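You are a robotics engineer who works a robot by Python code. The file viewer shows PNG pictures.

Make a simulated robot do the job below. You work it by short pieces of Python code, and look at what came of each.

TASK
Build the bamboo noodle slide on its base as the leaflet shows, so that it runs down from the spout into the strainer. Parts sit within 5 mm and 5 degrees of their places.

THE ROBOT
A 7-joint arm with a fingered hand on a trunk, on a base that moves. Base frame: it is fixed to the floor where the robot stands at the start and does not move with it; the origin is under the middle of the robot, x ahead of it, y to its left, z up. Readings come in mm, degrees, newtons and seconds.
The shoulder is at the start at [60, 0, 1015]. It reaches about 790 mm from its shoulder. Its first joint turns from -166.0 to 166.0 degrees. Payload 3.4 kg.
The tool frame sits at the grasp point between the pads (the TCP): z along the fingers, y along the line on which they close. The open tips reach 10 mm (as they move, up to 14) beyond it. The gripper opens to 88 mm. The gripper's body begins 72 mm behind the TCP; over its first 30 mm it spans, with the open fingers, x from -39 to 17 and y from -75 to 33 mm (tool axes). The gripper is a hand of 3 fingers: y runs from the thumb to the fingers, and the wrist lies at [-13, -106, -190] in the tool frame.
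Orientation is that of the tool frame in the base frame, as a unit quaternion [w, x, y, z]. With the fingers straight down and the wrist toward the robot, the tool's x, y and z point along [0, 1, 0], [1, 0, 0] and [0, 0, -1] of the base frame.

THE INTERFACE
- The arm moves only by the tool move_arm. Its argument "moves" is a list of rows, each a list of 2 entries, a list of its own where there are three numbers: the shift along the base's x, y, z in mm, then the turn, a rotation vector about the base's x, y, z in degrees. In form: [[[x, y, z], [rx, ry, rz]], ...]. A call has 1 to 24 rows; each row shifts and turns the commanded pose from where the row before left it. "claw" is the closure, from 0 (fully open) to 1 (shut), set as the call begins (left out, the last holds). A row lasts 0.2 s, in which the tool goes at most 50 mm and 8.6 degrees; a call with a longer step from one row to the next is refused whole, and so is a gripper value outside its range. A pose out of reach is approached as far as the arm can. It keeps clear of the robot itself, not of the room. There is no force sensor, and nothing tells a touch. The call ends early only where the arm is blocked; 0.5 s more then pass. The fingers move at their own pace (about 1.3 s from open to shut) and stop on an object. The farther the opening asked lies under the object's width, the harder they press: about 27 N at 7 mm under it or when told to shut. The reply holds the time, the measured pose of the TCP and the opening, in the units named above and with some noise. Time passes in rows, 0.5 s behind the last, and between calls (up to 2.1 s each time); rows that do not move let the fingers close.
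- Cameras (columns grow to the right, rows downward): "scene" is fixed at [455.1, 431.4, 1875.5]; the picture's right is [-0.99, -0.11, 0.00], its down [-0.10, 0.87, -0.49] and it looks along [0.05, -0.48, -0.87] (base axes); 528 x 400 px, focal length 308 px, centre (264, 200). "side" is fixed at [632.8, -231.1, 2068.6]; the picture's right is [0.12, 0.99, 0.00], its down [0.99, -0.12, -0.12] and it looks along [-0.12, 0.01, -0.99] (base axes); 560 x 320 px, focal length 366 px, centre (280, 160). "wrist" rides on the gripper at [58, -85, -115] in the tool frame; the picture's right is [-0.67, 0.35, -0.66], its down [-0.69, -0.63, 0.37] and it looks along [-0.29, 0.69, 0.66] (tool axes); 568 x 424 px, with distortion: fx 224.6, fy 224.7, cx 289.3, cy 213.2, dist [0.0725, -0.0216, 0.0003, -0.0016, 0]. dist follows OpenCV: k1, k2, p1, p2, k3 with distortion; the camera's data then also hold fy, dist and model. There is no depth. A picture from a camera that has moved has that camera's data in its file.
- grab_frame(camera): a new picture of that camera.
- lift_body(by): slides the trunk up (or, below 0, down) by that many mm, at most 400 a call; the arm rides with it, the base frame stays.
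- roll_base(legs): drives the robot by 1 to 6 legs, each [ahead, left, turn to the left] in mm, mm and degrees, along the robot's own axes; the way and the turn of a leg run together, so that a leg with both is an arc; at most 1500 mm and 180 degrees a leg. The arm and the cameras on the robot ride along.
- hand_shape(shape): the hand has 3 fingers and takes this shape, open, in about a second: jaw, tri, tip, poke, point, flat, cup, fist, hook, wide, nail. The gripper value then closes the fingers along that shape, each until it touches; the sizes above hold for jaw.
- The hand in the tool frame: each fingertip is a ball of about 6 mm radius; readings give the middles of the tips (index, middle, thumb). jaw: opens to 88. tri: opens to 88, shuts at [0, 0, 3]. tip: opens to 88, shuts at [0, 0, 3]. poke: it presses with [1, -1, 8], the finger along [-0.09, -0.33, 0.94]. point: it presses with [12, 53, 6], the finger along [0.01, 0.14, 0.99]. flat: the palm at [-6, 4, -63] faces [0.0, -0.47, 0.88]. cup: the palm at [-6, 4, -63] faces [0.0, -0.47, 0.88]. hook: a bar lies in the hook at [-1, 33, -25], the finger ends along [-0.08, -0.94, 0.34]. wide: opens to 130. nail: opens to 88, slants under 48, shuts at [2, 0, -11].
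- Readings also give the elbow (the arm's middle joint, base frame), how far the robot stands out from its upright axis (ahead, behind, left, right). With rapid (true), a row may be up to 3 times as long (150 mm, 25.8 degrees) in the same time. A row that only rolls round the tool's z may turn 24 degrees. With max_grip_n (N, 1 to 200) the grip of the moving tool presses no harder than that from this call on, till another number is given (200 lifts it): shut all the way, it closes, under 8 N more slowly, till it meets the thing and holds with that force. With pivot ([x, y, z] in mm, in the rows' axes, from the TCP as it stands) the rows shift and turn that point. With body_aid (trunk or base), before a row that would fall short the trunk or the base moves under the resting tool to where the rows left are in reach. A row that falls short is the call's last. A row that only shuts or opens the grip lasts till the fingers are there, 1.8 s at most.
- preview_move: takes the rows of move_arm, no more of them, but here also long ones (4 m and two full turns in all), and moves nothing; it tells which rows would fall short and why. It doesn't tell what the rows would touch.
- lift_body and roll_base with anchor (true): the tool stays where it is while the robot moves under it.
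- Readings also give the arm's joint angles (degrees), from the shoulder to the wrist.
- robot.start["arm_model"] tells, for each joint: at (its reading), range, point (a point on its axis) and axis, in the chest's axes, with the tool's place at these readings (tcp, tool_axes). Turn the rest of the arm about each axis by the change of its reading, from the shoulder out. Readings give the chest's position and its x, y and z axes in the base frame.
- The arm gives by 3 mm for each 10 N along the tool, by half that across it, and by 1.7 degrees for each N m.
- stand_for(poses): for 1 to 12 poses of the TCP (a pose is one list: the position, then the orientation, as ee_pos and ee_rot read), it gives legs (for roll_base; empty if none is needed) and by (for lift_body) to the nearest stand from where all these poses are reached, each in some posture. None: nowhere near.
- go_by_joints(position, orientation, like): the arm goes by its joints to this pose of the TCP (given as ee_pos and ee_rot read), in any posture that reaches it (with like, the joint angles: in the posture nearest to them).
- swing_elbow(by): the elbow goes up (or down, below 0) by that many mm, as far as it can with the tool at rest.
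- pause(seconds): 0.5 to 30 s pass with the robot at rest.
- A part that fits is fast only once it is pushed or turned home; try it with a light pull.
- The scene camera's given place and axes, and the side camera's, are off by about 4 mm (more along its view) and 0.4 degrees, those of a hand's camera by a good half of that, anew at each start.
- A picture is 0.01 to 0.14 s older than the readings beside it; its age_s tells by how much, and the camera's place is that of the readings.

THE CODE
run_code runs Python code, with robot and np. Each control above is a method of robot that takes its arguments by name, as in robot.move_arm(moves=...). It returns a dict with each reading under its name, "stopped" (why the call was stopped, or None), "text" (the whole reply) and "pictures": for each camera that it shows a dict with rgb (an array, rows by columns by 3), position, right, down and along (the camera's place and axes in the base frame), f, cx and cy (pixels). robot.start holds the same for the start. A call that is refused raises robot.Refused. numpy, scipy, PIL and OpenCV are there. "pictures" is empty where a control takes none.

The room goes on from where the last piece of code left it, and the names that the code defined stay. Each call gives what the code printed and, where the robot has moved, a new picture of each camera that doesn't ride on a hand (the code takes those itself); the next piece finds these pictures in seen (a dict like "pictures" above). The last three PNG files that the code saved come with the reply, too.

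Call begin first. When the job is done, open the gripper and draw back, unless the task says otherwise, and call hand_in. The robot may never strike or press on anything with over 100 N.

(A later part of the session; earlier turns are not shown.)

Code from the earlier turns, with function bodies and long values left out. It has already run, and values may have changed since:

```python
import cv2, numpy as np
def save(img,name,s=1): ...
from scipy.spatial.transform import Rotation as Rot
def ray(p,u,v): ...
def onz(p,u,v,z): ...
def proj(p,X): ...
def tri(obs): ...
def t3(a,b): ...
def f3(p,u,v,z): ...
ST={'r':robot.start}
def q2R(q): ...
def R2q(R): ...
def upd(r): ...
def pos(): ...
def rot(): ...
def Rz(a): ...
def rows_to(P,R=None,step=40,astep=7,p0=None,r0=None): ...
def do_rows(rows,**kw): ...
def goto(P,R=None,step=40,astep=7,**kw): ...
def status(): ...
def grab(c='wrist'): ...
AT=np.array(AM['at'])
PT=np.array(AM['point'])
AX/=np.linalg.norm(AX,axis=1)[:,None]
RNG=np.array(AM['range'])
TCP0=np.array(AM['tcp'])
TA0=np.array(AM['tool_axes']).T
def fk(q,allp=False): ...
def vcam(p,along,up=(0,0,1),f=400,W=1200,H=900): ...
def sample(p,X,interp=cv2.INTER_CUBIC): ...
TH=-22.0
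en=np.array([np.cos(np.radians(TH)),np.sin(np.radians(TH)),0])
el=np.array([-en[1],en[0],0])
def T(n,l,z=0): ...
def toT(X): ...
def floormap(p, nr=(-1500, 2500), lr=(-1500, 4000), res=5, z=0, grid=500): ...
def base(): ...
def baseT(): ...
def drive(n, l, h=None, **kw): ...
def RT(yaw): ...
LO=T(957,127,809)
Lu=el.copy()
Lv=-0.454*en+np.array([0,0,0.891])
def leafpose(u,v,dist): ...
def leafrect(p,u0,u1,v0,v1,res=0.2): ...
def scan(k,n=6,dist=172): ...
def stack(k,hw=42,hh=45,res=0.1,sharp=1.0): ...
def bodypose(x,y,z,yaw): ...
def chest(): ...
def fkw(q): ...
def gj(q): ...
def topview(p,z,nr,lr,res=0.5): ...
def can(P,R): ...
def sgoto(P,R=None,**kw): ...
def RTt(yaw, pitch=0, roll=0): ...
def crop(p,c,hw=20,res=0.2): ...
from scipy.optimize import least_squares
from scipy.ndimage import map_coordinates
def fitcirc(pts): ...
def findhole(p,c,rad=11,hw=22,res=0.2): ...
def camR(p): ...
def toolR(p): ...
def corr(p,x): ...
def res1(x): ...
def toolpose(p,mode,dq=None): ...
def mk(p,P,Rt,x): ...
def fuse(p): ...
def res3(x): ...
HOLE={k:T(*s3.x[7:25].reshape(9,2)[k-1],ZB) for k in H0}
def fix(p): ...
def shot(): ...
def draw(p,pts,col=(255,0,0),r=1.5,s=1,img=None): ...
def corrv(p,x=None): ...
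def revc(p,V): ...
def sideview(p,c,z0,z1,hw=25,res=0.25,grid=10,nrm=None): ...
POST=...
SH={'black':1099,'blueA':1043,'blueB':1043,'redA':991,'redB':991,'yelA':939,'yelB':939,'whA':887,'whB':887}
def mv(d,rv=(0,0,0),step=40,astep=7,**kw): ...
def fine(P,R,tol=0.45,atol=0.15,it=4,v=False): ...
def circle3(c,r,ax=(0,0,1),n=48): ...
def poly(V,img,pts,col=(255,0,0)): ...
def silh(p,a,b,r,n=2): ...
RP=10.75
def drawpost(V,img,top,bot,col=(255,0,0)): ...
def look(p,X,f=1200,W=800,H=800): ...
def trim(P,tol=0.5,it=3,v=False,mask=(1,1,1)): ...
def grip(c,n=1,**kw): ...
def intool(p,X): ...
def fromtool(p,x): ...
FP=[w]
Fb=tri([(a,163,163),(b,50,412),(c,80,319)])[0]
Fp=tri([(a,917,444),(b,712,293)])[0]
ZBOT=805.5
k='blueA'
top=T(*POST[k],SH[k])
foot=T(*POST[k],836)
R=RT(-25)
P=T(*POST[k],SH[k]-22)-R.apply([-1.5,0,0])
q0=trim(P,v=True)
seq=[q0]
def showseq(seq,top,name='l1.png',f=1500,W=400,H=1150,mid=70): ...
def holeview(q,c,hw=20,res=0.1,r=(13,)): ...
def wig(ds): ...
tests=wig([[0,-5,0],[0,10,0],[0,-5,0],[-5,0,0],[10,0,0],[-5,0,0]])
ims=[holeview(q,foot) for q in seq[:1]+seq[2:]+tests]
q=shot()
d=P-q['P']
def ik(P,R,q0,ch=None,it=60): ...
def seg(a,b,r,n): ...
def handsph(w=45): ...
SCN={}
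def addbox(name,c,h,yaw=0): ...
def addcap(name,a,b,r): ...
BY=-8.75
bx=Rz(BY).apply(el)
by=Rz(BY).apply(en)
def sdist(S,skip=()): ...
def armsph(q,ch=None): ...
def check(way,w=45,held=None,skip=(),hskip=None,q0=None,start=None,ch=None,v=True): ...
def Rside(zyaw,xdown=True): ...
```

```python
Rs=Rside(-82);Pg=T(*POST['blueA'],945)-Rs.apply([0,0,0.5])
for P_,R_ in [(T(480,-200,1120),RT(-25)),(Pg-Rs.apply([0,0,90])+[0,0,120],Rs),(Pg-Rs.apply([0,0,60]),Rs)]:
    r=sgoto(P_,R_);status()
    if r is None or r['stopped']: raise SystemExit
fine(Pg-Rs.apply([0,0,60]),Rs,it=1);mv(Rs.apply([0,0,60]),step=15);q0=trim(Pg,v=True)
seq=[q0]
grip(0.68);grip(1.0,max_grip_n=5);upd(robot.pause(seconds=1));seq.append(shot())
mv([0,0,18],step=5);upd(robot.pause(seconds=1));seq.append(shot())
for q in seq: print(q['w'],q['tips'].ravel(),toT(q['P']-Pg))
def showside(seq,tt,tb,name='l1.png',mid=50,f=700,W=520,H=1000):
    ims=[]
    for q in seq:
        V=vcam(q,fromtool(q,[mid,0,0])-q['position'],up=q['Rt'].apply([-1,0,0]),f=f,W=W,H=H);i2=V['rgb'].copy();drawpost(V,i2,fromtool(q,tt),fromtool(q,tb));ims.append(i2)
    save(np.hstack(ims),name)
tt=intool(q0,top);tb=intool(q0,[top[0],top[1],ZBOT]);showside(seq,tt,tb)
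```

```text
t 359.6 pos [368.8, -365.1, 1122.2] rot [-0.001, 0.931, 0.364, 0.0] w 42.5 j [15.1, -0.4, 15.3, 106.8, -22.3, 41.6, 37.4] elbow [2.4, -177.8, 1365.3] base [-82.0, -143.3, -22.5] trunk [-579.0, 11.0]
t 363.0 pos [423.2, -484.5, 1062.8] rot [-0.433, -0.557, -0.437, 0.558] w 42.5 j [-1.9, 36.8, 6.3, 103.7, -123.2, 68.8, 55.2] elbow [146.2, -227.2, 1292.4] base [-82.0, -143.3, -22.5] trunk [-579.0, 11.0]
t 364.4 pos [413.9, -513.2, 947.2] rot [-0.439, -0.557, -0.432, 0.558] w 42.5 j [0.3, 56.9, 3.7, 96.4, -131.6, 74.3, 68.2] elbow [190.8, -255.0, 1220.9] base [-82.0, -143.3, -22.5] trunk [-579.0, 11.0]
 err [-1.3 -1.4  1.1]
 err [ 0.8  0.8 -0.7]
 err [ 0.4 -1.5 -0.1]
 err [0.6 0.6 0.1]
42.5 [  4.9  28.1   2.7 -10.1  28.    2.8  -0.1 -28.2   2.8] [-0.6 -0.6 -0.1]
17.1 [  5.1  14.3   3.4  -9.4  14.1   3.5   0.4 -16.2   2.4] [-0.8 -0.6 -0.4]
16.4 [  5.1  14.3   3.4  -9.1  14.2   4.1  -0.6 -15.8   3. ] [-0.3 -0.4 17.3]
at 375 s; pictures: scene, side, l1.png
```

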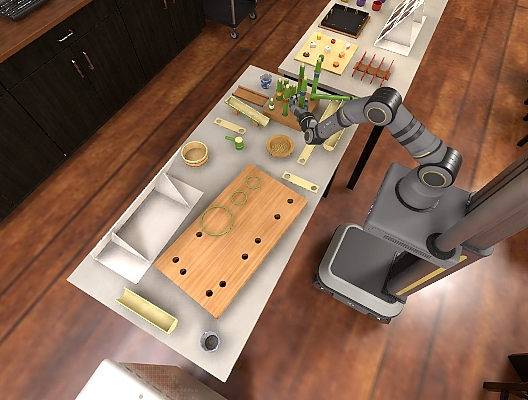

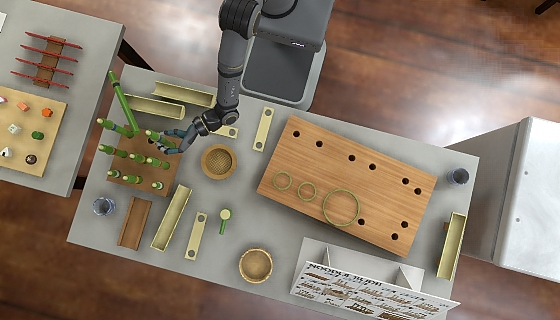

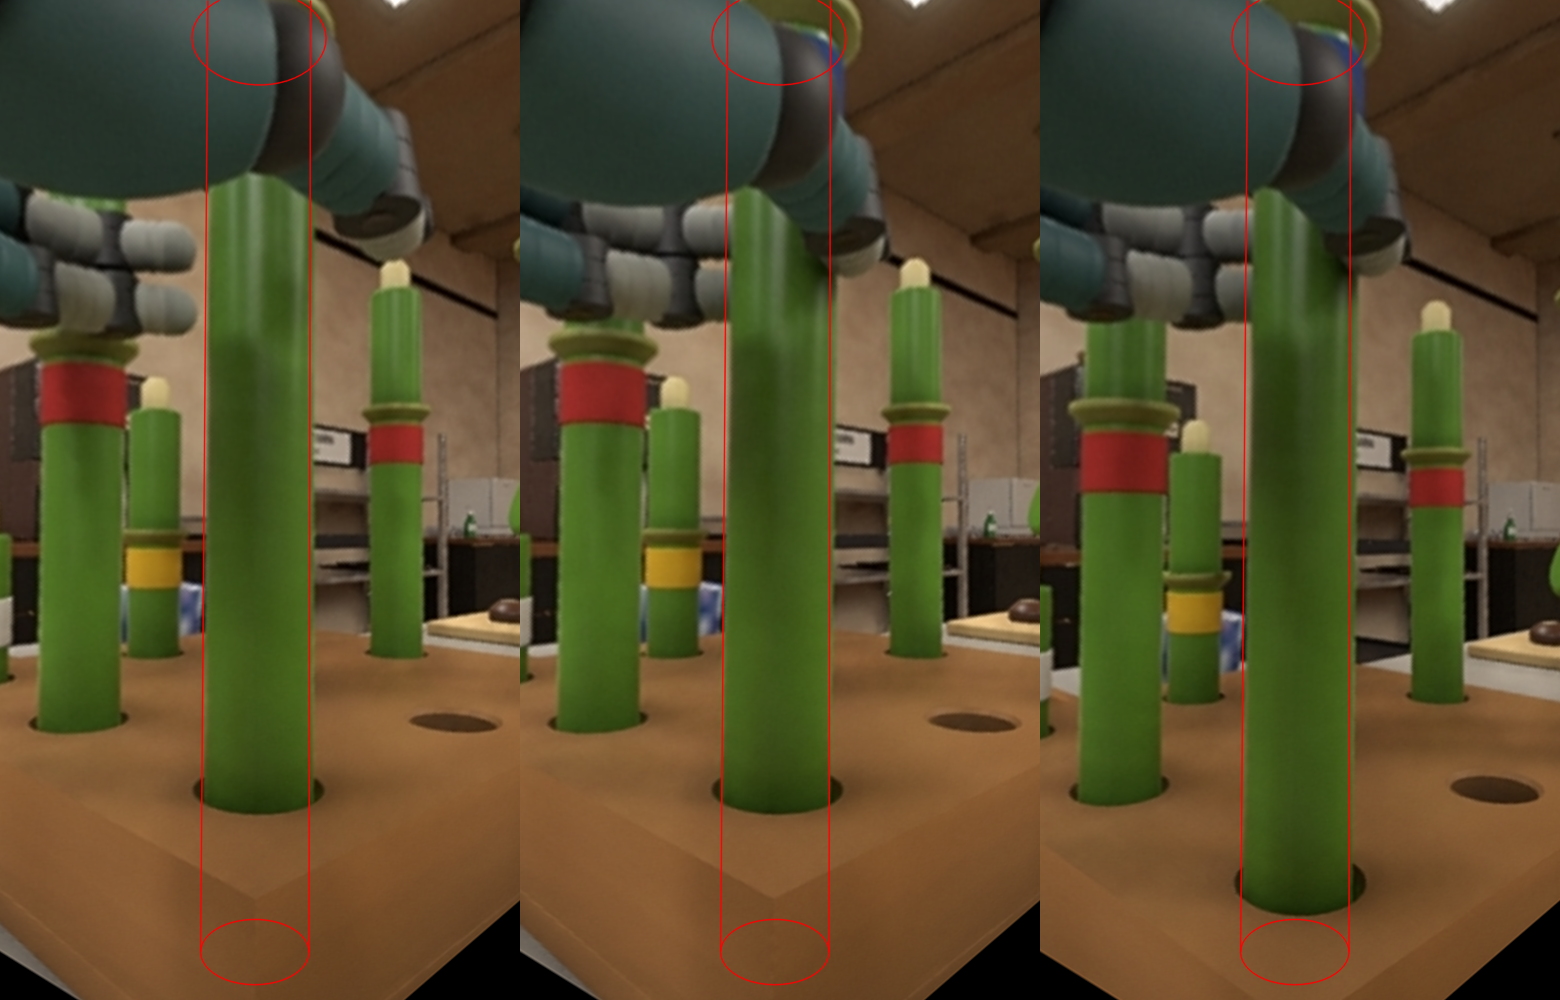

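```python
seq2=[seq[-1]]
for F in (9,13):
    grip(1.0,max_grip_n=F);upd(robot.pause(seconds=1));seq2.append(shot());upd(robot.pause(seconds=8));mv([0,0,1]);mv([0,0,-1]);seq2.append(shot())
for q in seq2: print(q['w'],q['tips'].ravel(),toT(q['P']-Pg))
showside(seq2,tt,tb,W=330,f=700)
```

```text
16.4 [  5.1  14.3   3.4  -9.1  14.2   4.1  -0.6 -15.8   3. ] [-0.3 -0.4 17.3]
16.5 [  5.4  14.7   4.  -10.2  14.2   2.3   0.1 -16.1   2.2] [-0.3 -0.4 17.3]
16.8 [  4.8  12.6   2.8  -9.1  13.8   2.4   0.1 -16.1   2.2] [-0.6  0.6 17.7]
16.5 [  4.8  12.6   2.8  -9.4  14.3   3.3   0.1 -16.1   2.2] [-0.6  0.5 18.1]
16.5 [  4.8  12.6   2.8  -9.4  14.3   3.3  -0.7 -15.2   2.5] [-0.8 -0.5 18.3]
at 396 s; pictures: scene, side, l1.png
```

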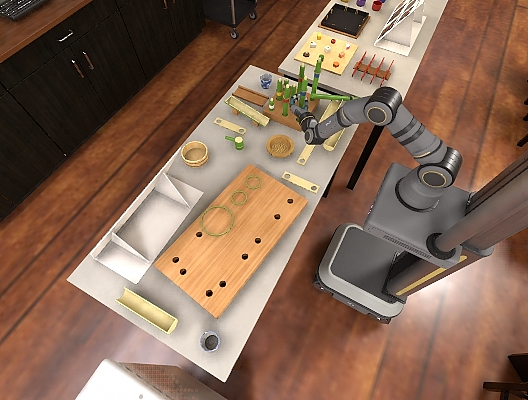

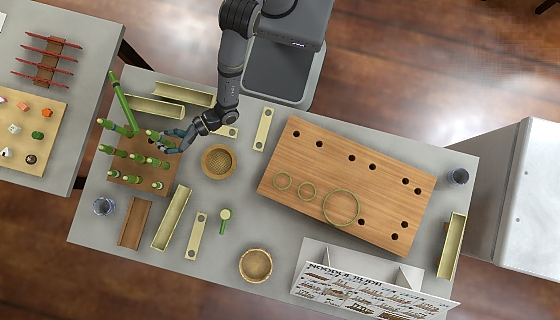

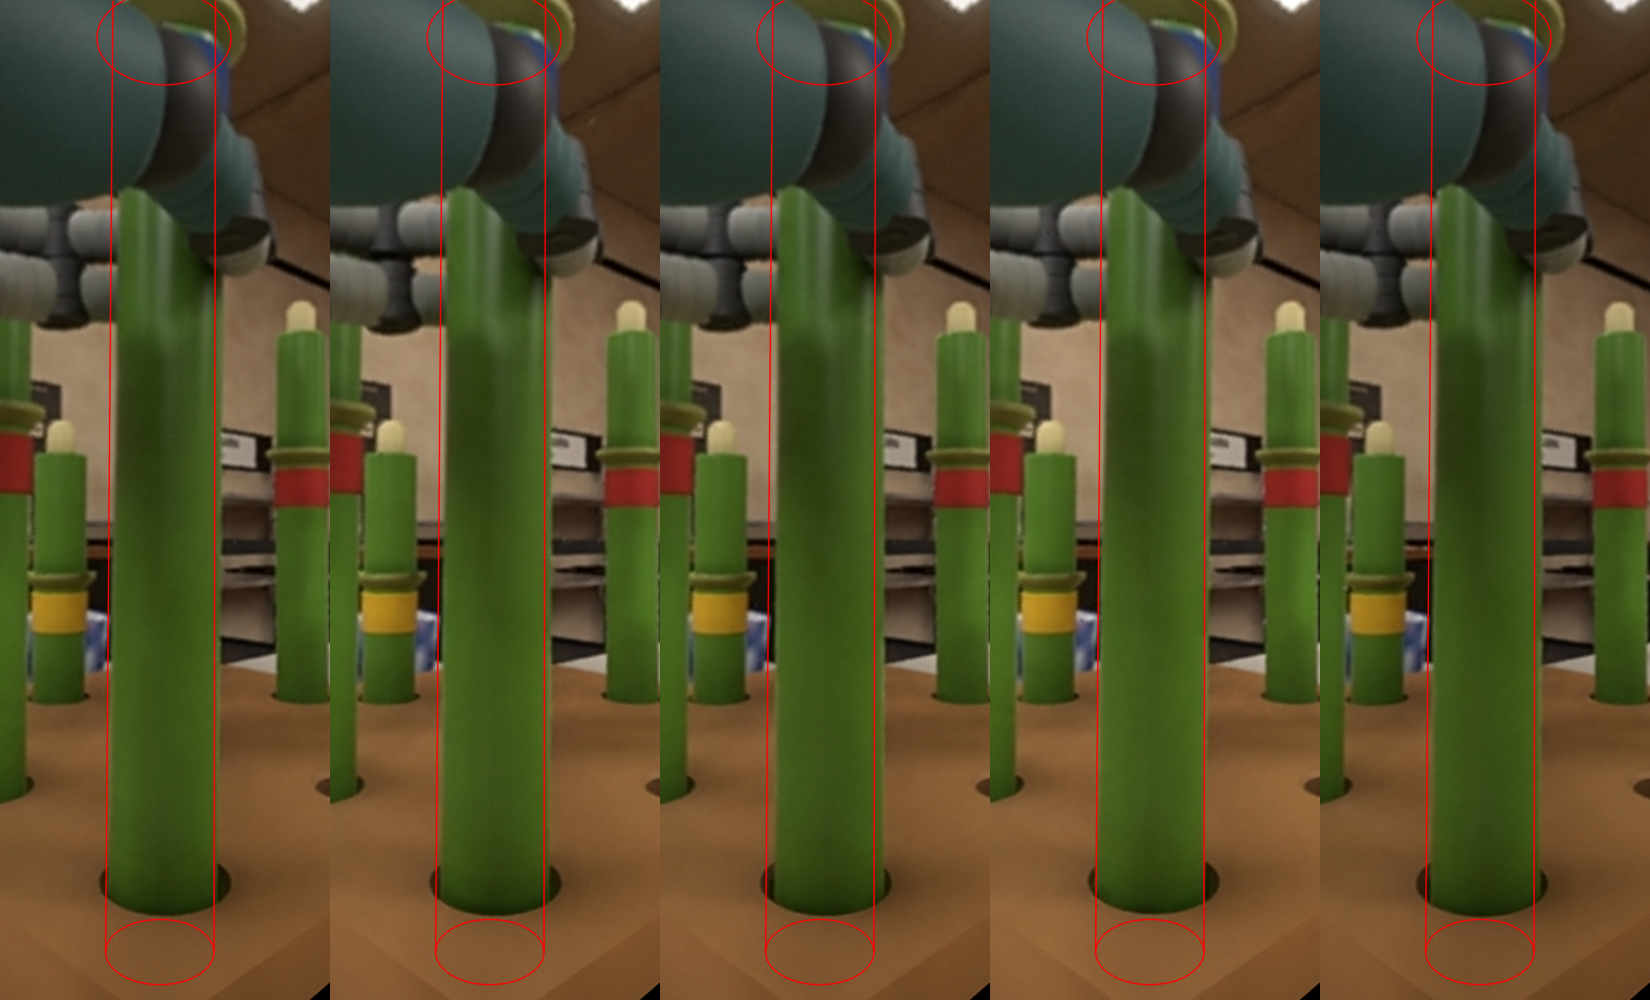

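```python
q=shot();mv([0,0,Pg[2]-q['P'][2]-0.7],step=5);grip(1.0,max_grip_n=5);grip(0.72);grip(0.5)
mv(Rs.apply([0,0,-60]),step=15)
goto(Pg-Rs.apply([0,0,90])+[0,0,120],Rs);goto(T(450,-230,1120),RT(-30));status()
def edgefit(ps,top,bot,srange,rad=RP,free_r=False,win=2.5):
    # multi-view fit of a green cylinder's axis to its silhouettes
    top=np.array(top,float);bot=np.array(bot,float);ax=(top-bot)/np.linalg.norm(top-bot);obs=[]
    for p in ps:
        im=p['rgb'].astype(float);g=(im[...,1]-np.maximum(im[...,0],im[...,2]))/(im.sum(2)+60)*3
        for s_ in srange:
            c=bot+ax*s_;lines,sd_=silh(p,c,c+ax,rad)
            for ln,sg in zip(lines,(1,-1)):
                ts=np.linspace(-win-2,win+2,41);uv=proj(p,ln[0]+ts[:,None]*sd_*sg)
                if uv.min()<2 or uv[:,0].max()>565 or uv[:,1].max()>421: continue
                pr=map_coordinates(g,[uv[:,1],uv[:,0]],order=1);a_,b_=pr[:5].mean(),pr[-5:].mean()
                if a_<0.2 or b_>0.06: continue
                th=(a_+b_)/2;kk=np.where(pr>th)[0][-1]
                if kk>=40: continue
                f=(pr[kk]-th)/(pr[kk]-pr[kk+1]);obs.append((p,uv[kk]+f*(uv[kk+1]-uv[kk])))
    rays=[ray(p,*uv) for p,uv in obs];O=np.array([r[0] for r in rays]);D=np.array([r[1] for r in rays])
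    e1=np.cross(ax,[1,0,.01]);e1/=np.linalg.norm(e1);e2=np.cross(ax,e1)
    def mkx(x): return top+x[0]*e1+x[1]*e2,bot+x[2]*e1+x[3]*e2
    def rs(x):
        t,b=mkx(x);n=np.cross(D,t-b);n/=np.linalg.norm(n,axis=1)[:,None]
        return np.r_[np.abs(((O-b)*n).sum(1))-rad-x[4],x[:4]*.05,x[4]*(.05 if free_r else 30)]
    s=least_squares(rs,np.zeros(5),loss='soft_l1',f_scale=.3)
    return (*mkx(s.x),rad+s.x[4],len(obs),np.median(np.abs(s.fun)))
t_,b_,r_,n_,e_=edgefit(FP,Fp,Fb,np.arange(8,215,4),free_r=True);print(toT(t_),toT(b_),r_,n_,e_)
Fb2,Fp2=b_,t_;ax=(Fp2-Fb2)/np.linalg.norm(Fp2-Fb2)
x=-ax;y=np.cross([0,0,-1.],x);y/=np.linalg.norm(y);z=np.cross(x,y)
Rg=Rot.from_matrix(np.array([x,y,z]).T)*Rot.from_euler('x',-4,degrees=True);print(np.array([toT(v) for v in Rg.as_matrix().T]).round(2).tolist())
Cg=Fb2+ax*121;Pg=Cg-Rg.apply([0,-0.7,0.8]);print(toT(Cg),toT(Pg))
SCN.pop('trB');addcap('rimN',T(446,-377,861),T(455,-593,839),1.5);addcap('rimF',T(494,-376,861),T(501,-591,839),1.5)
o=check([(T(440,-520,1080),Rg),(Pg-Rg.apply([0,0,70]),Rg),(Pg,Rg)],w=36,skip=('black',))
for w_ in (36,18): print([(nm,sdist(np.c_[Pg+Rg.apply(handsph(w_)[:,:3]),handsph(w_)[:,3]],[k for k in SCN if k!=nm])) for nm in ('rimN','rimF','blueB','table')])
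```

```text
t 407.0 pos [331.8, -382.9, 1121.9] rot [0.001, 0.946, 0.325, 0.002] w 41.1 j [15.3, -5.8, 11.0, 112.5, -21.3, 41.0, 37.7] elbow [-16.3, -167.0, 1364.4] base [-82.0, -143.3, -22.5] trunk [-579.0, 11.0]
[ 378.8 -691.   794.1] [ 576.5 -486.1  896.8] 10.530902589068964 466 0.28671956856857633
[[0.65, 0.68, 0.34], [0.7, -0.71, 0.07], [0.29, 0.2, -0.94]]
[ 497.5 -568.   855.8] [ 497.7 -568.7  856.6]
[ 440. -520. 1080.] ik 0.6 hand (107.2, 'blueA', 0) arm (281.3, 'blueA', 12) held  [ 43.  20.  -9.  94.  44.  33. -30.]
[ 477.8 -582.3  922.2] ik 0.4 hand (67.4, 'rimN', 14) arm (183.7, 'blueB', 12) held  [ 52.  50.   1.  77.  58.  23. -50.]
[ 497.7 -568.7  856.6] ik 0.5 hand (6.3, 'rimF', 4) arm (134.3, 'trA', 12) held  [ 54.  60.   8.  73.  63.  16. -58.]
[('rimN', (20.0, 'rimN', 15)), ('rimF', (6.3, 'rimF', 4)), ('blueB', (63.2, 'blueB', 0)), ('table', (44.3, 'table', 4))]
[('rimN', (24.0, 'rimN', 18)), ('rimF', (2.7, 'rimF', 4)), ('blueB', (64.7, 'blueB', 0)), ('table', (43.7, 'table', 4))]
at 407 s; pictures: scene, side
```

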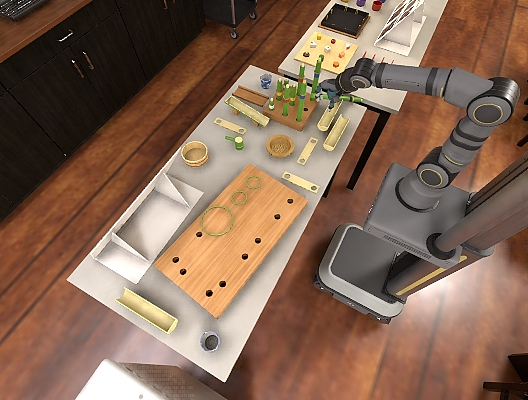

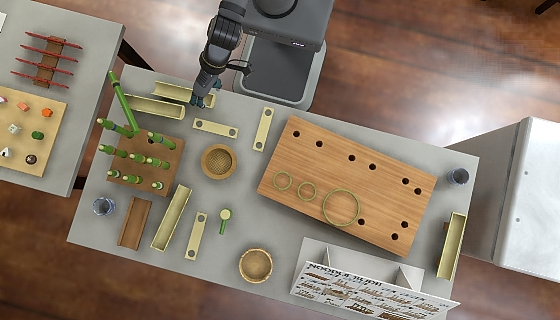

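```python
RP=10.5
sgoto(T(440,-520,1080),Rg,claw=0.55);sgoto(Pg-Rg.apply([0,0,70]),Rg);p1=fine(Pg-Rg.apply([0,0,70]),Rg,it=2,v=True)
mv(Rg.apply([0,0,42]),step=15);p2=trim(Pg-Rg.apply([0,0,28]),v=True);status()
t_,b_,r_,n_,e_=edgefit(FP+[p1,p2],Fp2,Fb2,np.arange(8,215,4));print(toT(t_),toT(b_),r_,n_,e_)
ims=[]
for q in (p1,p2):
    V=look(q,Cg,f=1100,W=820,H=900);im=V['rgb'].copy();drawpost(V,im,Fp2-8*ax,Fb2)
    for t in ([5,24,3],[-9,24,3],[0,-25,2]): X=Pg+Rg.apply(t);draw(V,X,r=6*1100/np.linalg.norm(X-q['position']),img=im,col=(0,255,255))
    ims.append(im)
save(np.hstack(ims),'l1.png')
```

```text
err [0.96 2.15 0.08] [-0.14 -0.04 -0.16]
 err [-1.08 -0.32 -1.01] [-0.05 -0.02 -0.14]
 err [ 0.2  -0.03  0.05] [-0.16  0.06  0.28]
 err [ 1.6  1.9 -0.7]
 err [ 0.2 -0.4  1.5]
 err [-0.8 -0.6 -0.1]
 err [-0.5 -0.2 -0.7]
t 414.7 pos [239.1, -716.0, 883.3] rot [-0.002, 0.965, 0.196, 0.175] w 39.7 j [55.1, 55.6, 8.3, 75.0, 55.8, 17.1, -51.0] elbow [28.2, -393.1, 1225.3] base [-82.0, -143.3, -22.5] trunk [-579.0, 11.0]
[ 378.3 -690.9  794.7] [ 576.3 -486.   897. ] 10.571700738159171 635 0.37560242388729215
at 415 s; pictures: scene, side, l1.png
```

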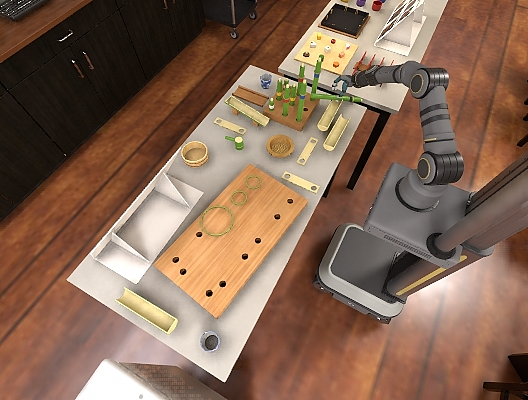

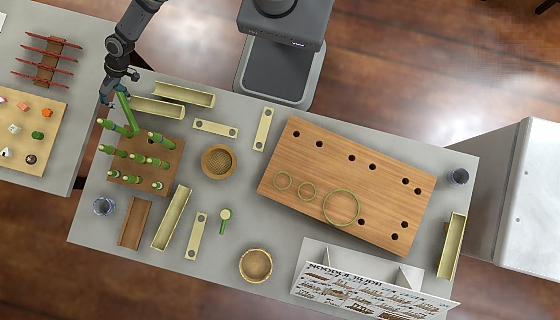

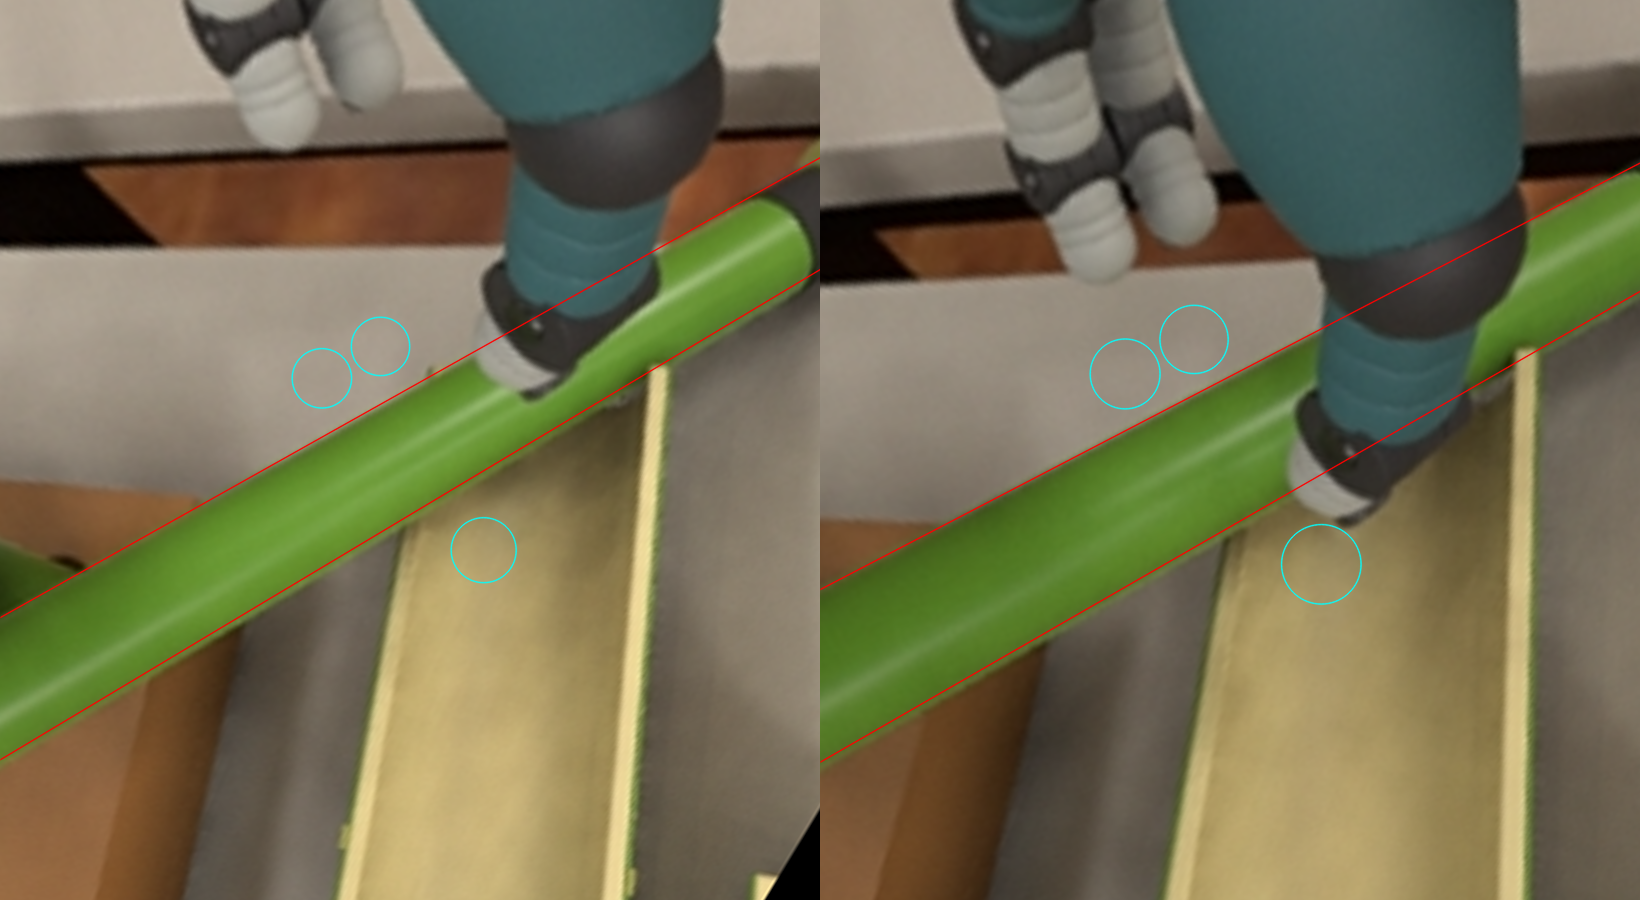

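```python
mv(Rg.apply([0,0,18]),step=8);p=trim(Pg-Rg.apply([0,0,10]),it=1,v=True);mv(Pg-p['P'],step=5);q0=trim(Pg,it=2,v=True)
grip(0.66);grip(1.0,max_grip_n=5);upd(robot.pause(seconds=1));q1=shot()
grip(1.0,max_grip_n=11);upd(robot.pause(seconds=.5));q2=shot()
print(q1['w'],q2['w'],q2['tips'].ravel())
seq=[q0,q2]
if 13<q2['w']<20:
    mv([0,0,5],step=2.5);upd(robot.pause(seconds=1));seq.append(shot())
tt=intool(q0,Fp2-8*ax);tb=intool(q0,Fb2);print(tt,tb,[q['w'] for q in seq],toT(seq[-1]['P']-Pg))
showside(seq,tt,tb,mid=0,f=420,W=520,H=1100)
```

```text
err [-0.1  0.3 -1.4]
 err [-0.3 -0.7  1.2]
 err [-0.6 -0.   0.2]
 err [-0.4 -0.   0.6]
 err [1.4 0.1 0.1]
15.9 15.1 [  6.   12.9   4.3  -8.8  13.7   3.3   0.3 -15.8   3.4]
[-172.7    1.3    1.1] [122.   -0.6   1.2] [39.7, 15.1, 15.0] [-0.9  0.   5.6]
at 424 s; pictures: scene, side, l1.png
```

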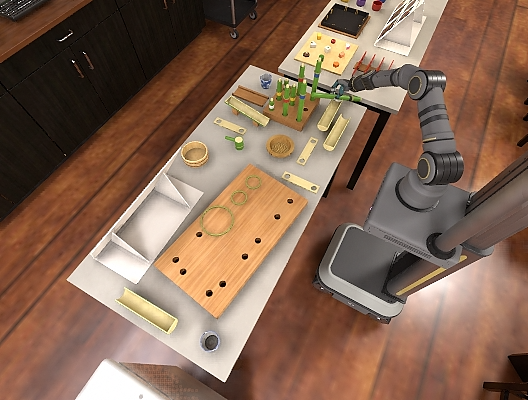

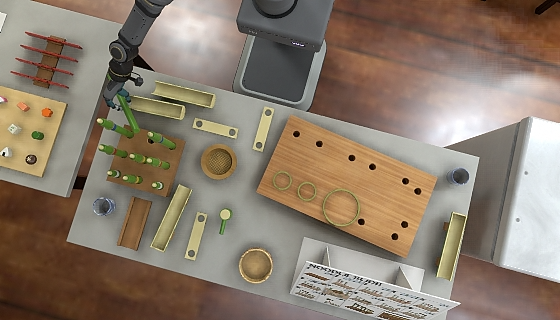

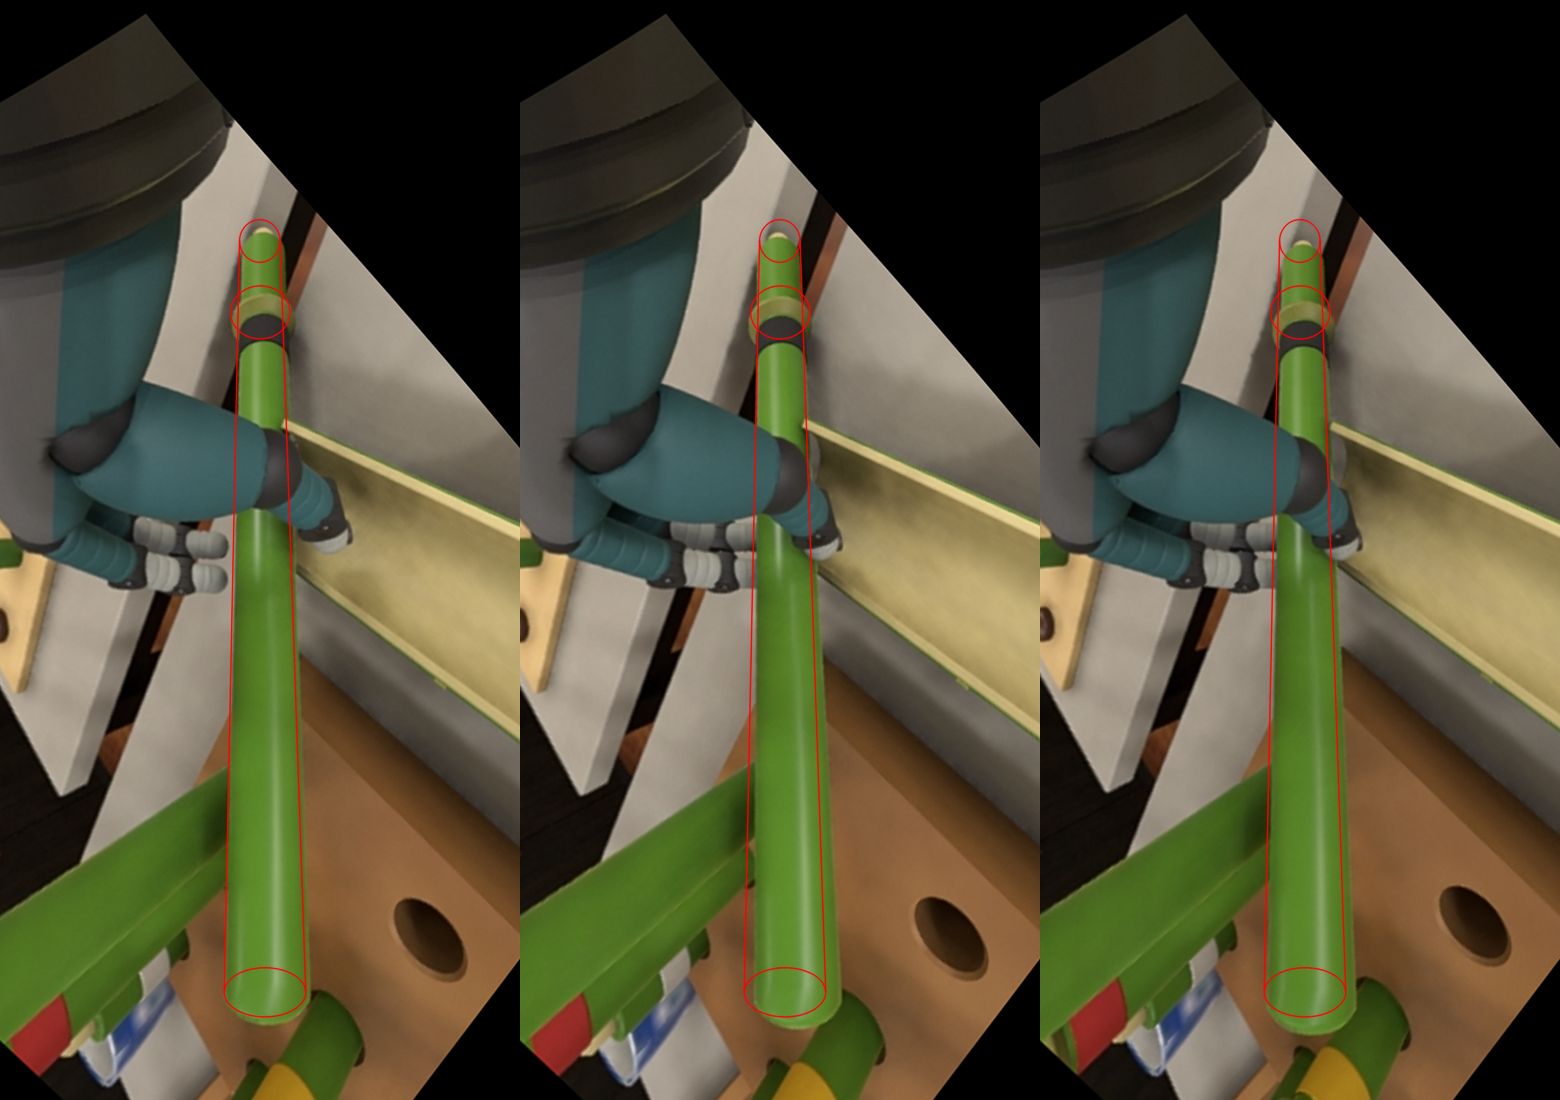

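```python
seq=[seq[-1]]
for i in range(2):
    mv([0,0,5],step=2.5);upd(robot.pause(seconds=1.5));seq.append(shot())
print([q['w'] for q in seq],toT(seq[-1]['P']-Pg))
showside(seq,tt,tb,mid=0,f=420,W=520,H=1100)
```

```text
[15.0, 15.1, 15.2] [-1.3 -0.2 15.7]
at 429 s; pictures: scene, side, l1.png
```

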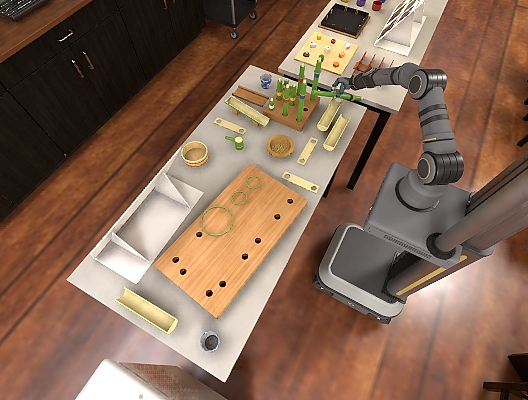

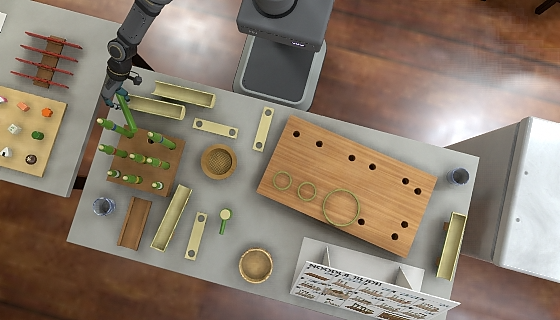

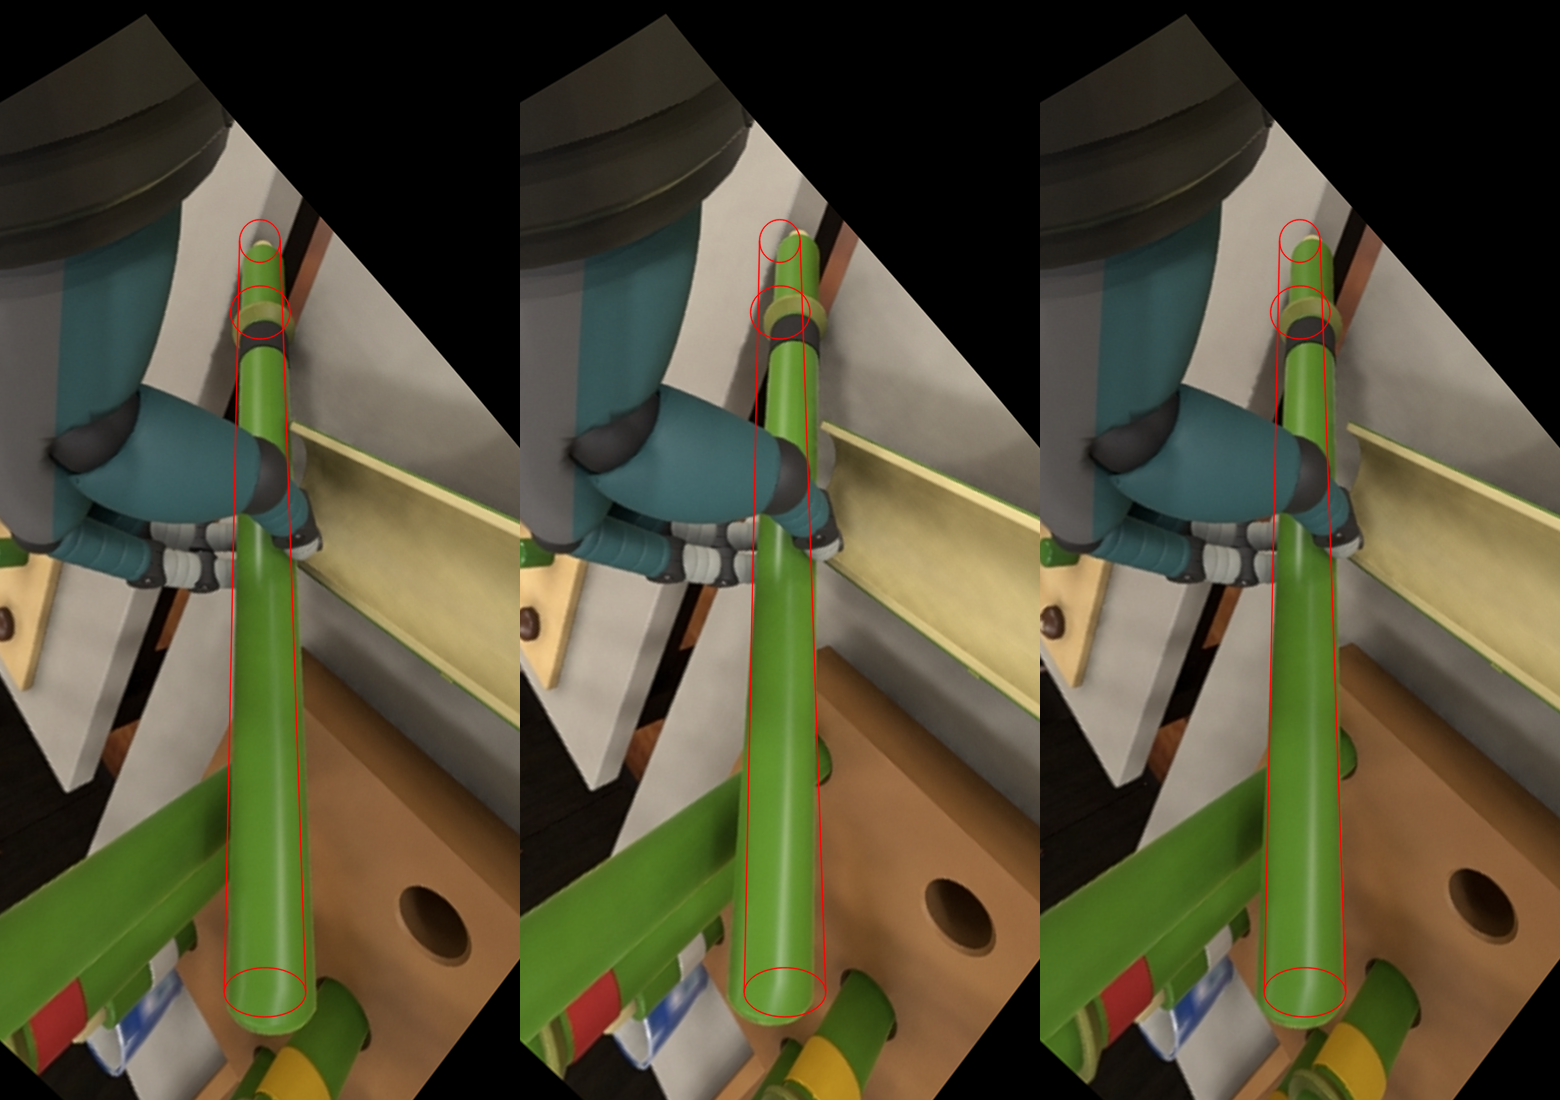

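```python
SCN.pop('black');addcap('trB',T(472,-398,838),T(478,-573,822),27)
held=np.array(seg([-186,0,0],[122,0,0],14,16))
Pc=pos();R1=Rside(-65)
way=[(Pc+T(-45,20,60),Rg),(T(440,-250,1040),Rg),(T(450,-130,1060),Rot.from_rotvec((R1*Rg.inv()).as_rotvec()*.5)*Rg),(T(440,0,1040),R1),(HOLE[1]+[0,0,135],R1),(HOLE[1]+[0,0,92],R1)]
print(np.degrees((R1*Rg.inv()).magnitude()))
o=check(way,w=18,held=held)
for zy in (-80,-50):
    R1_=Rside(zy);print(zy);check([way[0],way[1],(T(440,0,1040),R1_),(HOLE[1]+[0,0,92],R1_)],w=18,held=held)
```

```text
122.00989749853902
[ 450.9 -549.1  934.2] ik 0.6 hand (24.4, 'trB', 14) arm (163.8, 'trA', 12) held (-14.5, 'table2', 0) [ 61.  41.  13.  92.  57.  17. -55.]
[ 440. -250. 1040.] ik 0.6 hand (76.9, 'trB', 4) arm (213.6, 'blueB', 12) held (30.6, 'blueA', 15) [ 40.  -8.  27. 134. -25.  10.  63.]
[ 450. -130. 1060.] ik 0.1 hand (155.5, 'blueA', 11) arm (291.8, 'board', 12) held (133.1, 'trA', 2) [ 80. -21. 105. 126. -70.  43.  86.]
[ 440.    0. 1040.] ik 0.6 hand (138.9, 'board', 30) arm (201.2, 'board', 12) held (68.0, 'board', 15) [ 82. -51. 128. 113. -73.  56.  56.]
[435.3  16.7 971. ] ik 0.0 hand (86.7, 'board', 30) arm (148.7, 'table', 12) held (-1.0, 'board', 15) [ 86. -62. 136. 106. -67.  58.  61.]
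[435.3  16.7 928. ] ik 0.0 hand (52.3, 'table', 30) arm (110.3, 'table', 12) held (-23.5, 'board', 14) [ 88. -70. 139. 102. -66.  58.  64.]
-80
[ 450.9 -549.1  934.2] ik 0.6 hand (24.4, 'trB', 14) arm (163.8, 'trA', 12) held (-14.5, 'table2', 0) [ 61.  41.  13.  92.  57.  17. -55.]
[ 440. -250. 1040.] ik 0.6 hand (76.9, 'trB', 4) arm (213.6, 'blueB', 12) held (30.6, 'blueA', 15) [ 40.  -8.  27. 134. -25.  10.  63.]
[ 440.    0. 1040.] ik 0.6 hand (132.1, 'board', 30) arm (186.3, 'board', 12) held (68.0, 'board', 15) [ -20.   52.   40.   98. -110.  114.   48.]
[435.3  16.7 928. ] ik 0.6 hand (46.5, 'table', 30) arm (94.8, 'table', 12) held (-28.0, 'board', 15) [ -29.   71.   33.   86. -112.  114.   57.]
-50
[ 450.9 -549.1  934.2] ik 0.6 hand (24.4, 'trB', 14) arm (163.8, 'trA', 12) held (-14.5, 'table2', 0) [ 61.  41.  13.  92.  57.  17. -55.]
[ 440. -250. 1040.] ik 0.6 hand (76.9, 'trB', 4) arm (213.6, 'blueB', 12) held (30.6, 'blueA', 15) [ 40.  -8.  27. 134. -25.  10.  63.]
[ 440.    0. 1040.] ik 0.5 hand (142.6, 'board', 30) arm (211.6, 'board', 12) held (68.0, 'board', 15) [ 63. -67. 109. 127. -82.  30.  76.]
[435.3  16.7 928. ] ik 0.0 hand (58.5, 'table', 30) arm (125.2, 'table', 12) held (-28.0, 'board', 15) [ 71. -80. 126. 116. -73.  37.  82.]
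at 429 s; pictures: none, as the robot has not moved
```

```python
mv(T(-15,30,6),step=6);mv(T(-30,10,55),step=12);s1=shot()
r=sgoto(T(450,-250,1040),Rg,step=18,astep=3);upd(robot.pause(seconds=.5));s2=shot();status()
showside([seq[-1],s1,s2],tt,tb,mid=0,f=420,W=520,H=1100)
```

```text
t 436.8 pos [324.3, -397.5, 1038.5] rot [-0.002, 0.964, 0.2, 0.174] w 15.0 j [-24.3, -5.6, -33.9, 132.2, -54.5, 13.8, 89.1] elbow [-24.0, -188.2, 1368.6] base [-82.0, -143.3, -22.5] trunk [-579.0, 11.0]
at 437 s; pictures: scene, side, l1.png
```

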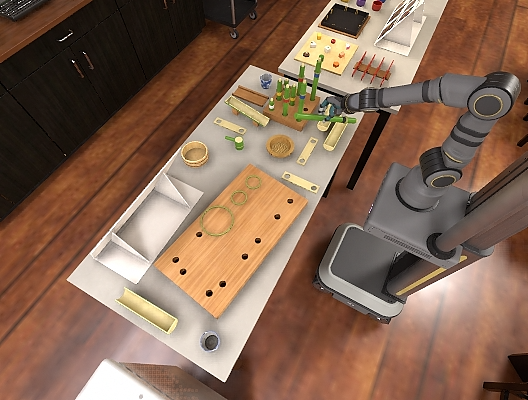

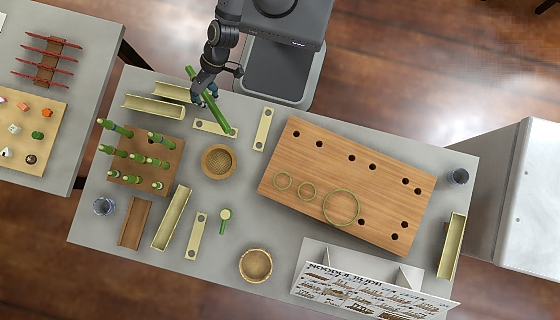

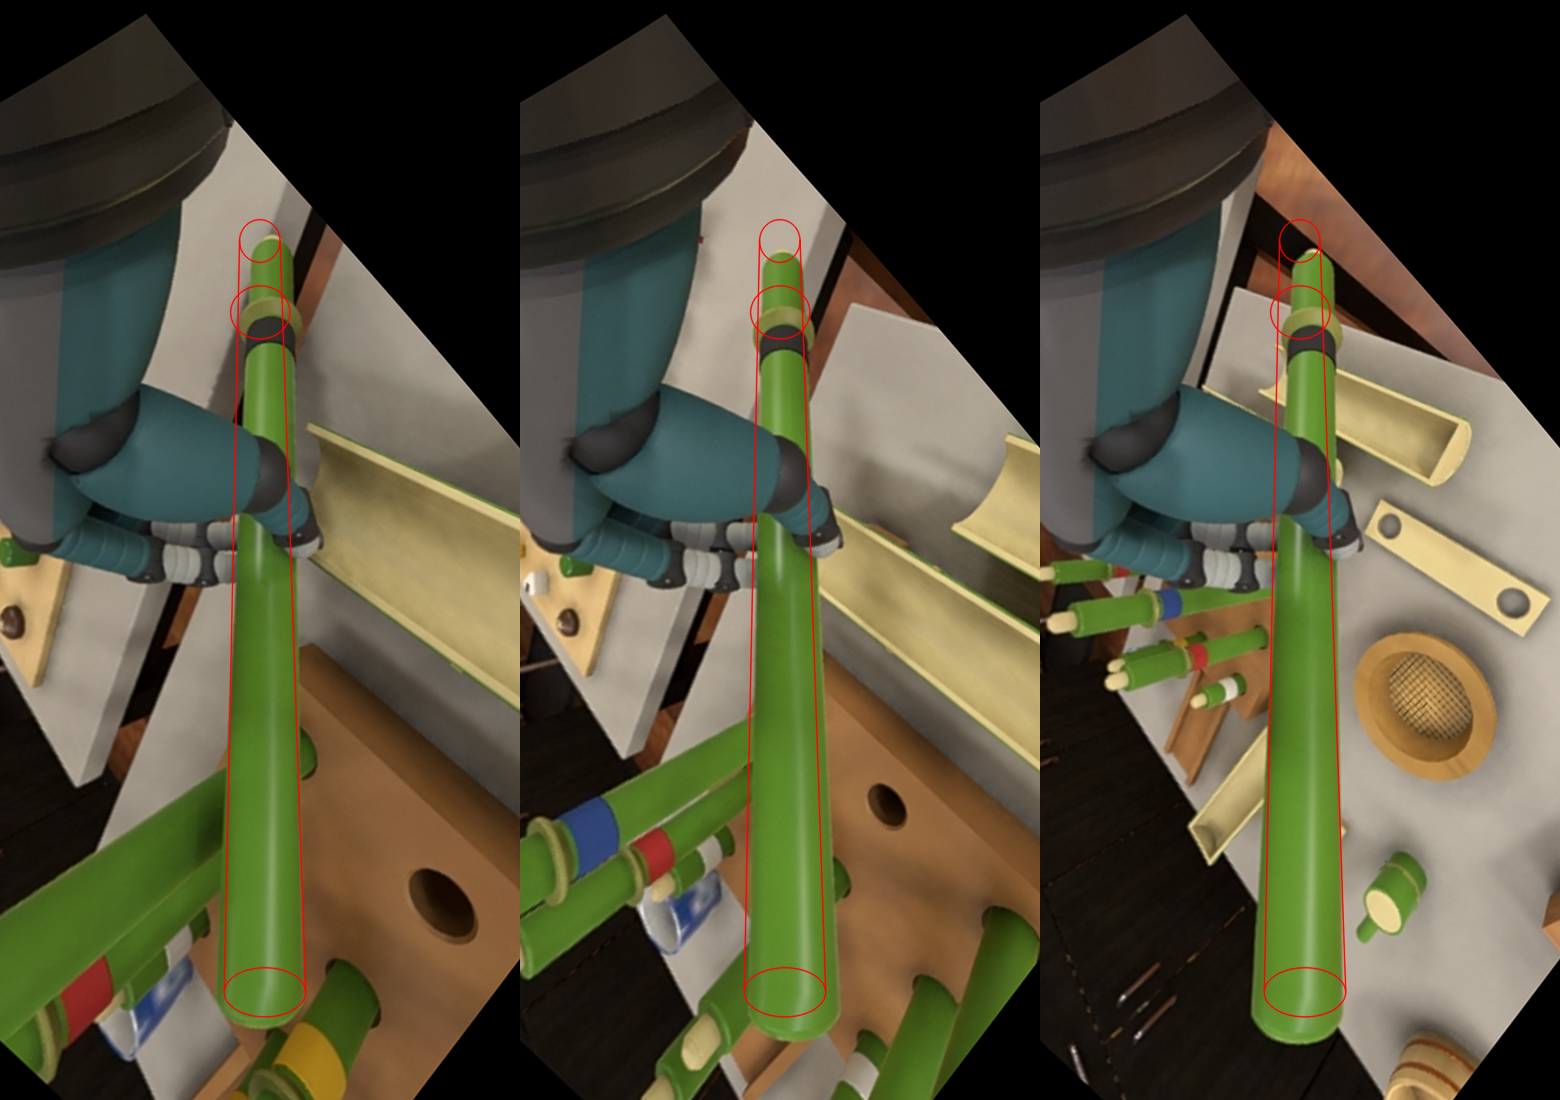

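```python
R1=Rside(-65);Rm=Rot.from_rotvec((R1*Rg.inv()).as_rotvec()*.5)*Rg
o=check([(T(500,-130,1040),Rm),(T(500,0,1010),R1)],w=18,held=held)
rows=rows_to(T(500,-130,1040),Rm,step=100,astep=12)+rows_to(T(500,0,1010),R1,step=100,astep=12,p0=T(500,-130,1040),r0=Rm)
t=robot.preview_move(moves=rows)['text'];print(t)
if t.startswith('every'):
    goto(T(500,-130,1040),Rm,step=15,astep=3);status();goto(T(500,0,1010),R1,step=15,astep=3);status()
    seq=[]
    for i in range(5): upd(robot.pause(seconds=.5));seq.append(shot())
    showside(seq,tt,tb,mid=0,f=420,W=320,H=1100)
```

```text
[ 500. -130. 1040.] ik 0.6 hand (147.4, 'blueA', 11) arm (266.2, 'board', 12) held (123.0, 'board', 15) [-39.  18. -14. 116. -85.  54.  91.]
[ 500.    0. 1010.] ik 0.3 hand (92.7, 'board', 30) arm (148.0, 'board', 12) held (38.0, 'board', 15) [-55.  46. -11. 101. -98.  76.  59.]
every row is in reach
fingertips at the last pose, as now bent (base frame): [[477.0, -193.0, 1004.0], [478.0, -192.0, 1019.0], [448.0, -193.0, 1010.0]]
t 442.3 pos [415.5, -309.2, 1040.9] rot [0.295, 0.843, 0.412, -0.179] w 14.4 j [-33.9, 17.7, -8.3, 115.8, -86.4, 54.6, 91.0] elbow [81.1, -149.3, 1346.4] base [-82.0, -143.3, -22.5] trunk [-579.0, 11.0]
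t 446.9 pos [462.6, -187.9, 1010.0] rot [0.514, 0.483, 0.513, -0.489] w 14.5 j [-51.4, 45.7, -6.3, 101.6, -101.0, 78.1, 58.6] elbow [159.3, -66.2, 1264.1] base [-82.0, -143.3, -22.5] trunk [-579.0, 11.0]
at 449 s; pictures: scene, side, l1.png
```

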